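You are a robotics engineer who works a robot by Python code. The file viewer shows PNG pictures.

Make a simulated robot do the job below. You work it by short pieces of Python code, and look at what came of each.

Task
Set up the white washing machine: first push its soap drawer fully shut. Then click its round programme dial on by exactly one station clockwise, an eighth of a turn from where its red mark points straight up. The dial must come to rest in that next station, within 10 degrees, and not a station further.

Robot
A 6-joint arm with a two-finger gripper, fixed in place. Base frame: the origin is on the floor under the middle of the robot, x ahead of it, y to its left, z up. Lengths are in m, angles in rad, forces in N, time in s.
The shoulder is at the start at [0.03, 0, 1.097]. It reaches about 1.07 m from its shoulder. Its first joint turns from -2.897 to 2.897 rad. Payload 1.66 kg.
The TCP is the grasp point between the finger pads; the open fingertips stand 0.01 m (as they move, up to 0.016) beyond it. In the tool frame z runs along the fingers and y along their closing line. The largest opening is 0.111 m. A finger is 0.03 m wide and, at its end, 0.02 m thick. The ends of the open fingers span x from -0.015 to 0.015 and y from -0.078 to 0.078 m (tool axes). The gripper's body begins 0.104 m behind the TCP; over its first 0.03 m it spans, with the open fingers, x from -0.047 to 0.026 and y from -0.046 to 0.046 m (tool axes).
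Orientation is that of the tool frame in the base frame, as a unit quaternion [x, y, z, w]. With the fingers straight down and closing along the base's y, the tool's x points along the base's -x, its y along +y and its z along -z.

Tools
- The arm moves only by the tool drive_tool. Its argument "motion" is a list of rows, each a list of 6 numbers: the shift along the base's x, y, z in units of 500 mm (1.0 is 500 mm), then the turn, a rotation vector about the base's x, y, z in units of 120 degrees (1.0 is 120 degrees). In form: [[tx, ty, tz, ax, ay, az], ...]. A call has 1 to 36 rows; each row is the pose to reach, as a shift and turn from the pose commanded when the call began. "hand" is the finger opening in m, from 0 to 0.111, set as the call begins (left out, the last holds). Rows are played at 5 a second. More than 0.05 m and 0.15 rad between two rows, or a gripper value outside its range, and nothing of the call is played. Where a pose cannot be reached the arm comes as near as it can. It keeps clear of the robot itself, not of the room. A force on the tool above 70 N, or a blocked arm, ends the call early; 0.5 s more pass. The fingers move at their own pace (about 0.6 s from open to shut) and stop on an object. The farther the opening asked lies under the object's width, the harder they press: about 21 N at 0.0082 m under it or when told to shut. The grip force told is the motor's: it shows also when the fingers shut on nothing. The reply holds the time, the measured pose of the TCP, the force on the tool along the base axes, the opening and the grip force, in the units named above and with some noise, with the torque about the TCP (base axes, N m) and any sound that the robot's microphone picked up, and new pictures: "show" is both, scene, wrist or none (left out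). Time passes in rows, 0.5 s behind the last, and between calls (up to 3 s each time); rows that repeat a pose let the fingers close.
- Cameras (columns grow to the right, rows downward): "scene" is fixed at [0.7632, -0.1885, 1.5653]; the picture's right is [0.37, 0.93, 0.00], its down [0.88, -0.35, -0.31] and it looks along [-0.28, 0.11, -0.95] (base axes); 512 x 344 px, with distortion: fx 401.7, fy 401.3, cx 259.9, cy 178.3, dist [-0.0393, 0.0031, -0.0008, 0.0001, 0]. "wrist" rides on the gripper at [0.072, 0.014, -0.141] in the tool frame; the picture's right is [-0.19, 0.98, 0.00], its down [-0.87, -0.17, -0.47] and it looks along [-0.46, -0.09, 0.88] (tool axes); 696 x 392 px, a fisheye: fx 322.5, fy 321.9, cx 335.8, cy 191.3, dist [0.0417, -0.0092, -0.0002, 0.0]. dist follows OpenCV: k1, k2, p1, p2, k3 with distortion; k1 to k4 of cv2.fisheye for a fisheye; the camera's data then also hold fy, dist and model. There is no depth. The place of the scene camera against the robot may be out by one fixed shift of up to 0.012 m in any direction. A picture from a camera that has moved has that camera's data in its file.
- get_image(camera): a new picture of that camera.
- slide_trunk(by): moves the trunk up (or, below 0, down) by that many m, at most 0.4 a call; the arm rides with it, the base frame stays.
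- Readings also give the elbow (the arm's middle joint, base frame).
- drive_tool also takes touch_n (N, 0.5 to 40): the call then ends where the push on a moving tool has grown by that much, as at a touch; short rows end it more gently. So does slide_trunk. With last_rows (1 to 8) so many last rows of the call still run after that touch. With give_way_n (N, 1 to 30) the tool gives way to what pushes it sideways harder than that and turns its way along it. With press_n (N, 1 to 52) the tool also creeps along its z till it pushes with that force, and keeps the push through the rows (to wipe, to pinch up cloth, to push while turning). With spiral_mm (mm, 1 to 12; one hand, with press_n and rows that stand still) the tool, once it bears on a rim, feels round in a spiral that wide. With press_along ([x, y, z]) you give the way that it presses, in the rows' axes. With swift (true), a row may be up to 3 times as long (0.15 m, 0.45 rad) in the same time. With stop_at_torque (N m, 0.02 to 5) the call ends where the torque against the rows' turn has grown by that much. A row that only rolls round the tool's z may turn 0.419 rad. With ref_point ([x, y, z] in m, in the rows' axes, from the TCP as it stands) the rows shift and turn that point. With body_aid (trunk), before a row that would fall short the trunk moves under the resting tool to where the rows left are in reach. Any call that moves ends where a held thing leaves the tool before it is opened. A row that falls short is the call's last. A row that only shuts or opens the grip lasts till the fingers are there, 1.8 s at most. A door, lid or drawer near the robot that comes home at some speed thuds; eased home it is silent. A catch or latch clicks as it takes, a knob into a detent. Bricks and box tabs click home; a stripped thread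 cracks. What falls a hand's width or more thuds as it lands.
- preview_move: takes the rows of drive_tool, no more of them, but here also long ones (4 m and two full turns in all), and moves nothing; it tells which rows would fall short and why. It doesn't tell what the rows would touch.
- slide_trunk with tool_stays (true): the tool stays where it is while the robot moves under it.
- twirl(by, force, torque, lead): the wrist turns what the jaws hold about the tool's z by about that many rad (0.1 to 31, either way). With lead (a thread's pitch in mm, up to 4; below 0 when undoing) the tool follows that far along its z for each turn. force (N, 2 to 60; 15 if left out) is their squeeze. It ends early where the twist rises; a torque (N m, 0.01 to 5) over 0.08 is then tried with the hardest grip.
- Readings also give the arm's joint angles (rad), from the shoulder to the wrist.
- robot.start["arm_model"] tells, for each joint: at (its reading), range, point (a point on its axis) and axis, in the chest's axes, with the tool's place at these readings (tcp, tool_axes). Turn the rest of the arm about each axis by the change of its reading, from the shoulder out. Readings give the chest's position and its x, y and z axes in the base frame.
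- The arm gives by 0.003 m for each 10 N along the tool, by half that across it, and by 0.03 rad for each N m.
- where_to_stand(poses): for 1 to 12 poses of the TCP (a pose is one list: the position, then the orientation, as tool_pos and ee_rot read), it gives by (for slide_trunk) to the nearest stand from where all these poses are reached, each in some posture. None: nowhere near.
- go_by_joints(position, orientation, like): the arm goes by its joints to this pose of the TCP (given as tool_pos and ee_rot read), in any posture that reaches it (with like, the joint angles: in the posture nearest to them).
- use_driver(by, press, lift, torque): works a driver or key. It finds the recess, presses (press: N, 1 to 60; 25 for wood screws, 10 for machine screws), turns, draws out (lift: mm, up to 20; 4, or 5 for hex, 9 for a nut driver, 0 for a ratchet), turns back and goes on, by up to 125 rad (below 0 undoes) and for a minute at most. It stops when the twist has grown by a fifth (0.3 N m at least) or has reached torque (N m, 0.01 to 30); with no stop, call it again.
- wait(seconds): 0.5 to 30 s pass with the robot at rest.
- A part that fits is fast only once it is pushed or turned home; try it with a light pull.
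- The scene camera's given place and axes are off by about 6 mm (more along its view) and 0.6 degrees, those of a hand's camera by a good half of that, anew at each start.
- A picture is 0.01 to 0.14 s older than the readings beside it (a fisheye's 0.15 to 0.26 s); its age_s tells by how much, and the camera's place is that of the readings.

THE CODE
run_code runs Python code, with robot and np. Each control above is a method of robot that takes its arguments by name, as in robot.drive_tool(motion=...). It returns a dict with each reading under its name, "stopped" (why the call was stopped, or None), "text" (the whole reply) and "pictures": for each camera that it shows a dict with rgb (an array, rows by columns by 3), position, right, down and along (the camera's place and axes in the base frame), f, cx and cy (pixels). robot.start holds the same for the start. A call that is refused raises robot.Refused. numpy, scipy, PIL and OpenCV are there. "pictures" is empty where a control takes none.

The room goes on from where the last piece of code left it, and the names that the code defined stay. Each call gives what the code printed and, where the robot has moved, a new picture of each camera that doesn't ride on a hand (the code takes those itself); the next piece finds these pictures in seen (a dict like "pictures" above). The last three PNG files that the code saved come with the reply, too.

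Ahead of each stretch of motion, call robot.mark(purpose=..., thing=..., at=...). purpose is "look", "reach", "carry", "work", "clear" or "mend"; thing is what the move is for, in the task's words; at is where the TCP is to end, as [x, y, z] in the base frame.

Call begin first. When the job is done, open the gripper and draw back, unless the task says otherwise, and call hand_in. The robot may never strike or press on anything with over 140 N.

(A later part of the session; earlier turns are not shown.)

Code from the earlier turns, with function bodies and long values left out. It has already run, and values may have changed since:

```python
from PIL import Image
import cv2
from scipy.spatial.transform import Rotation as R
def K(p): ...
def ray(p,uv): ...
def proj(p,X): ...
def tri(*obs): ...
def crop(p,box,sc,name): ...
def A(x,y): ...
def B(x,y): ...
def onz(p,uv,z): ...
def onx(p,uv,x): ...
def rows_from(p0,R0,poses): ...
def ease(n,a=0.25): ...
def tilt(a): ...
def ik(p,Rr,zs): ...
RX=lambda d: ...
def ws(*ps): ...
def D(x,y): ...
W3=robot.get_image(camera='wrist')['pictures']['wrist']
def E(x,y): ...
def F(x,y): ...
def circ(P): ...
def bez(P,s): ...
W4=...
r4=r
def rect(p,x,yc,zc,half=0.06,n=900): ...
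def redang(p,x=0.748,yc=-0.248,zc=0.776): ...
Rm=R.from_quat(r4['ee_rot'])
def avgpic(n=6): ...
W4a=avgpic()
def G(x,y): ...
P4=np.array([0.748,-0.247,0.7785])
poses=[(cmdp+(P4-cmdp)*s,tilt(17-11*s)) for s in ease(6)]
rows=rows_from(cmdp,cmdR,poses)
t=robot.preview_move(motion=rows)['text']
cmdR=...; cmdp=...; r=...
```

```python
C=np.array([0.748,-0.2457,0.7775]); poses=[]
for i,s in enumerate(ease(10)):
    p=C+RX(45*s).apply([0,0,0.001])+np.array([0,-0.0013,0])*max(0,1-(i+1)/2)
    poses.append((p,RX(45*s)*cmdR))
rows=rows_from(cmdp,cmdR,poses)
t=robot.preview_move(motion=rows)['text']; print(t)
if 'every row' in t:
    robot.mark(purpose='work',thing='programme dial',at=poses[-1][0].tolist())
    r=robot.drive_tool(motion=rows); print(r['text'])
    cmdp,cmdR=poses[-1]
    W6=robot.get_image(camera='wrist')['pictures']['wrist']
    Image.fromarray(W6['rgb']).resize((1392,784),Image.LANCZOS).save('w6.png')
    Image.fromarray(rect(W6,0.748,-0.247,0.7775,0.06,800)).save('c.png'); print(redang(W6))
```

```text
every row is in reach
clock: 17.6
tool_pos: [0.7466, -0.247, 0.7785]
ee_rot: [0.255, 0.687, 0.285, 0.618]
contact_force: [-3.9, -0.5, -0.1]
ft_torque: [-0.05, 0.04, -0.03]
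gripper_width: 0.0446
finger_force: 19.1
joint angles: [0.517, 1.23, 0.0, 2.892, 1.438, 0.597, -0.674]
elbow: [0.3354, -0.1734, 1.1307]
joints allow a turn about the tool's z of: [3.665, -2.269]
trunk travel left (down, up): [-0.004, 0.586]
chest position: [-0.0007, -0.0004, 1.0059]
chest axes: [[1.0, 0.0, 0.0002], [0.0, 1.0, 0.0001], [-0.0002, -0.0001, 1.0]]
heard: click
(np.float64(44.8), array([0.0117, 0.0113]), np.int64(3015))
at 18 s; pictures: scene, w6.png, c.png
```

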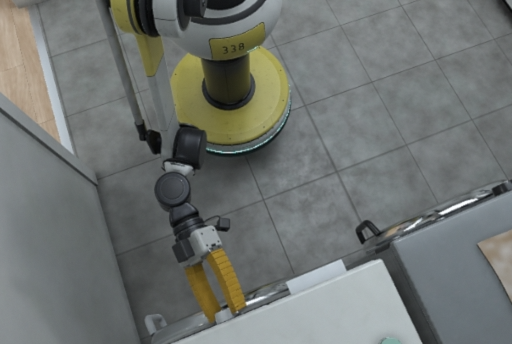

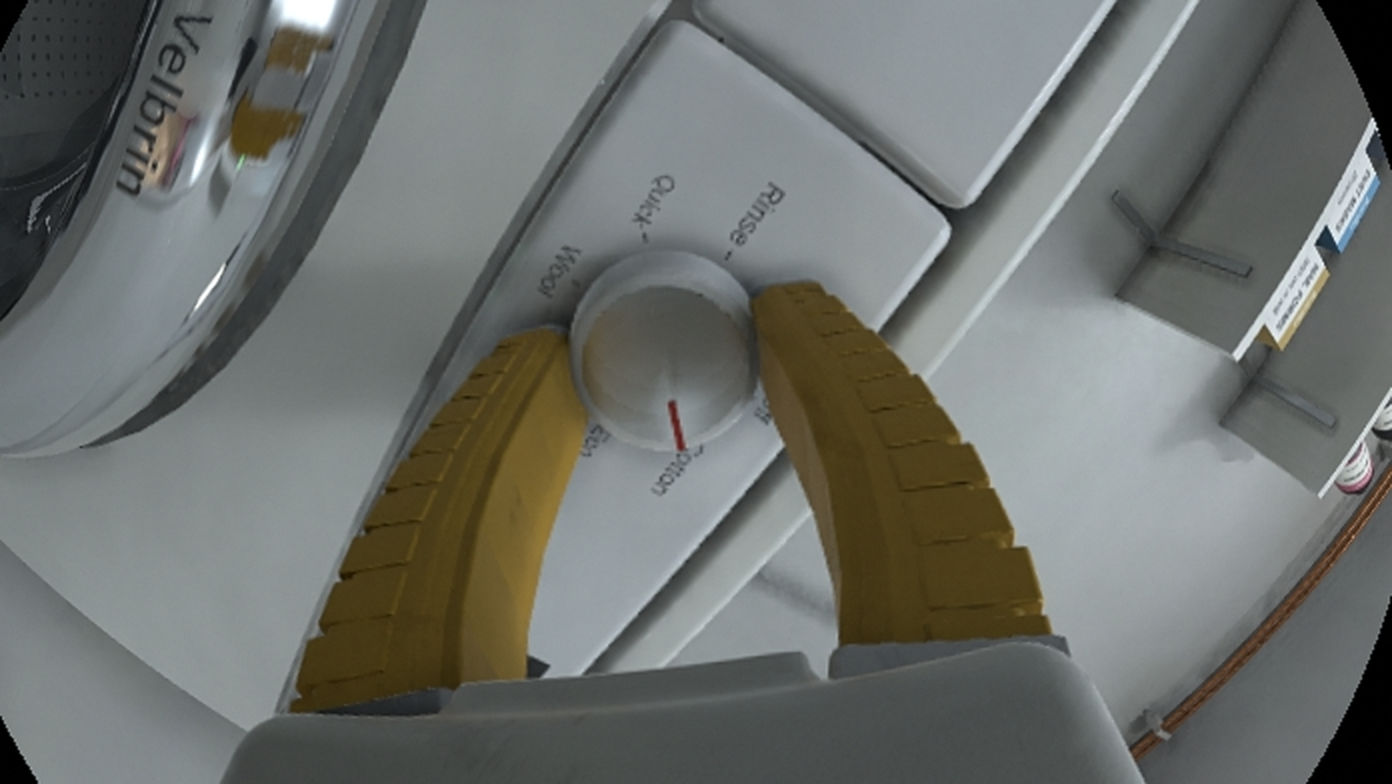

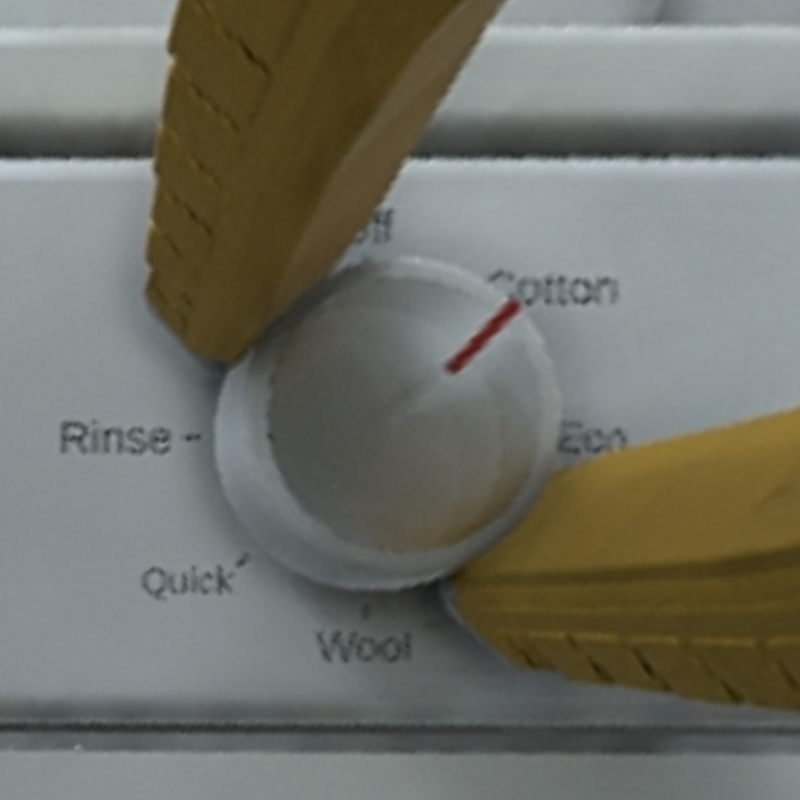

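```python
P5=np.array([0.63,-0.2457,0.845])
poses=[(bez([cmdp,cmdp+[-0.04,0,0.005],P5+[0.035,0,-0.028],P5],s),R.from_rotvec([0,np.radians(26*s),0])*cmdR) for s in ease(9)]
for p,q in poses: print(p.round(3),ik(p,q,1.006))
rows=[[0.]*6]+rows_from(cmdp,cmdR,poses)
t=robot.preview_move(motion=rows)['text']; print(t)
if 'every row' in t:
    robot.mark(purpose='clear',thing='programme dial',at=P5.tolist())
    r=robot.drive_tool(motion=rows[:1],hand=0.085); print(r['gripper_width'],r['contact_force'],r.get('heard'))
    if r['gripper_width']>0.065:
        r=robot.drive_tool(motion=rows[1:]); print(r['text'])
        cmdp,cmdR=poses[-1]
    W7=robot.get_image(camera='wrist')['pictures']['wrist']
    S7=robot.get_image(camera='scene')['pictures']['scene']
    Image.fromarray(W7['rgb']).resize((1392,784),Image.LANCZOS).save('w7.png')
    Image.fromarray(rect(W7,0.748,-0.247,0.7775,0.06,800)).save('c.png'); print(redang(W7))
    crop(S7,(160,220,360,344),7,'a.png')
```

```text
[ 0.744 -0.246  0.779] [0.517 1.216 2.894 1.412 0.597]
[ 0.732 -0.246  0.782] [0.527 1.174 2.904 1.337 0.615]
[ 0.714 -0.246  0.788] [0.542 1.104 2.911 1.234 0.645]
[ 0.696 -0.246  0.798] [0.556 1.028 2.906 1.138 0.679]
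[ 0.678 -0.246  0.809] [0.57  0.945 2.888 1.049 0.718]
[ 0.661 -0.246  0.821] [0.582 0.86  2.857 0.967 0.758]
[ 0.644 -0.246  0.834] [0.593 0.775 2.815 0.893 0.8  ]
[ 0.633 -0.246  0.842] [0.6   0.718 2.782 0.845 0.829]
[ 0.63  -0.246  0.845] [0.602 0.7   2.769 0.829 0.839]
every row is in reach
0.0858 [-0.6, 0.2, -0.4] None
clock: 20.7
tool_pos: [0.6285, -0.2464, 0.8444]
ee_rot: [0.314, 0.808, 0.22, 0.447]
contact_force: [0.4, -0.3, 0.4]
ft_torque: [-0.01, 0.0, -0.02]
gripper_width: 0.0858
finger_force: 0.9
joint angles: [0.606, 0.702, 0.0, 2.772, 0.831, 0.841, -0.197]
elbow: [0.2284, -0.1393, 1.2928]
joints allow a turn about the tool's z of: [3.142, -2.793]
trunk travel left (down, up): [-0.004, 0.586]
chest position: [-0.0006, -0.0002, 1.0059]
chest axes: [[1.0, 0.0, 0.0001], [0.0, 1.0, -0.0001], [-0.0001, 0.0001, 1.0]]
(np.float64(44.2), array([0.0124, 0.01  ]), np.int64(4168))
at 21 s; pictures: scene, w7.png, c.png, a.png
```

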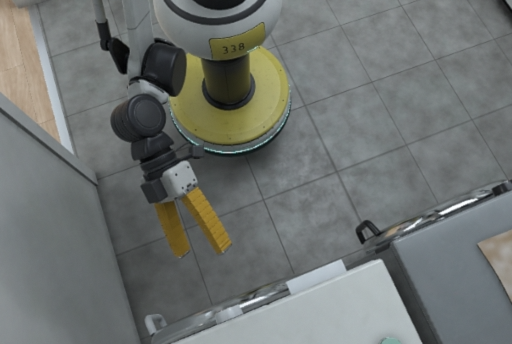

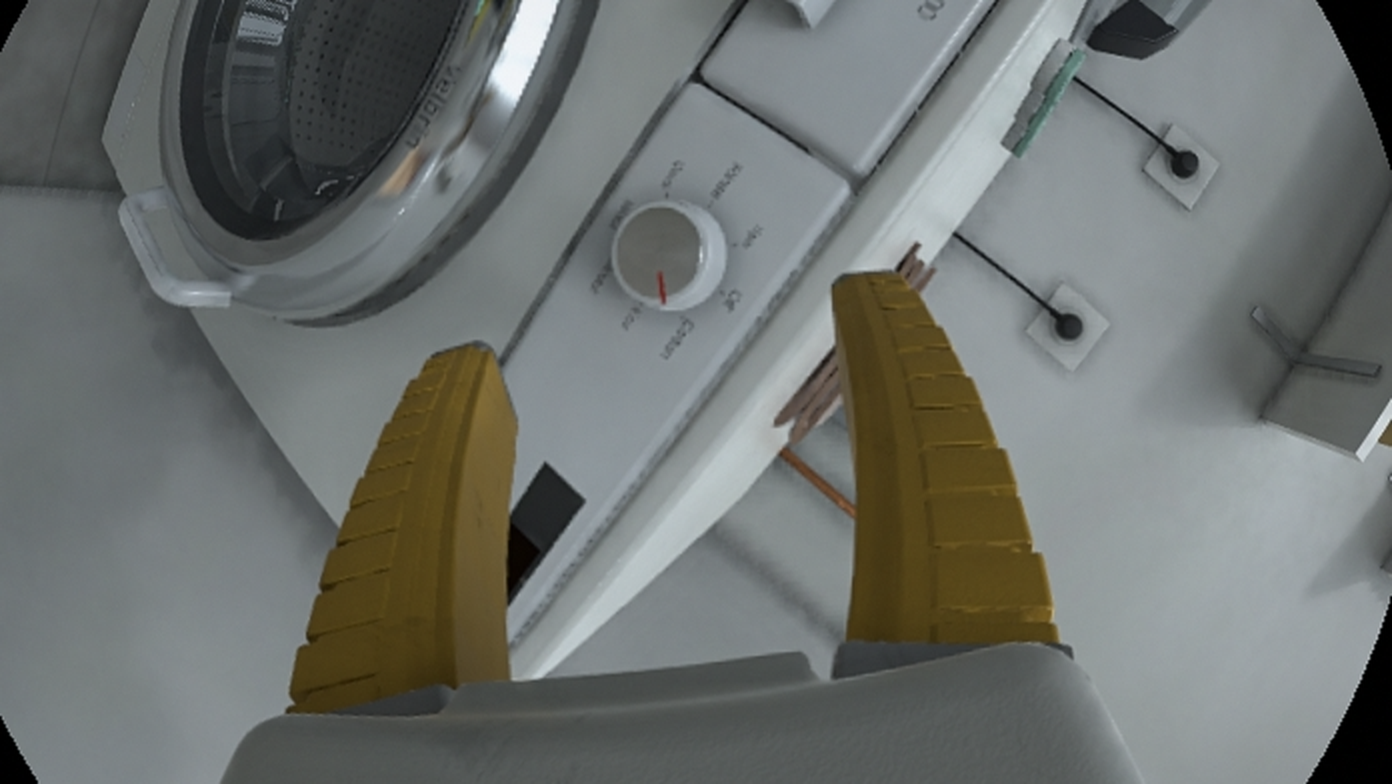

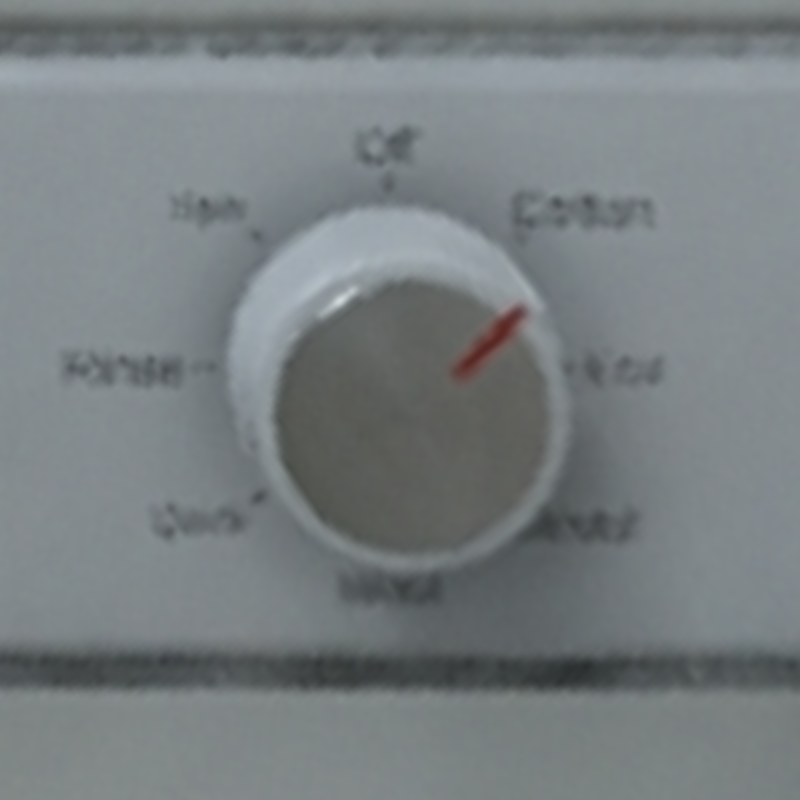

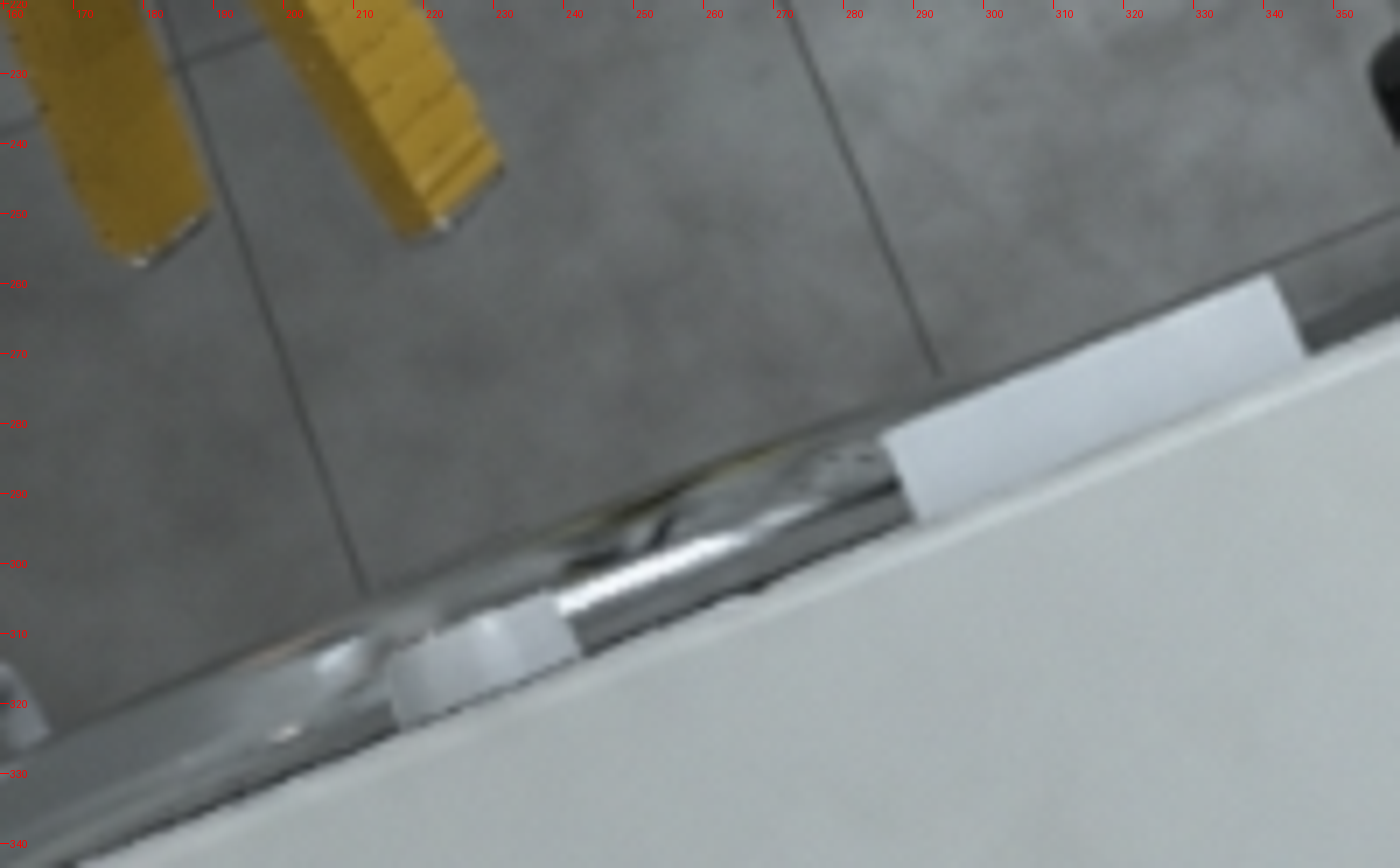

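Request:
hand_in()

```text
Handed in.
```

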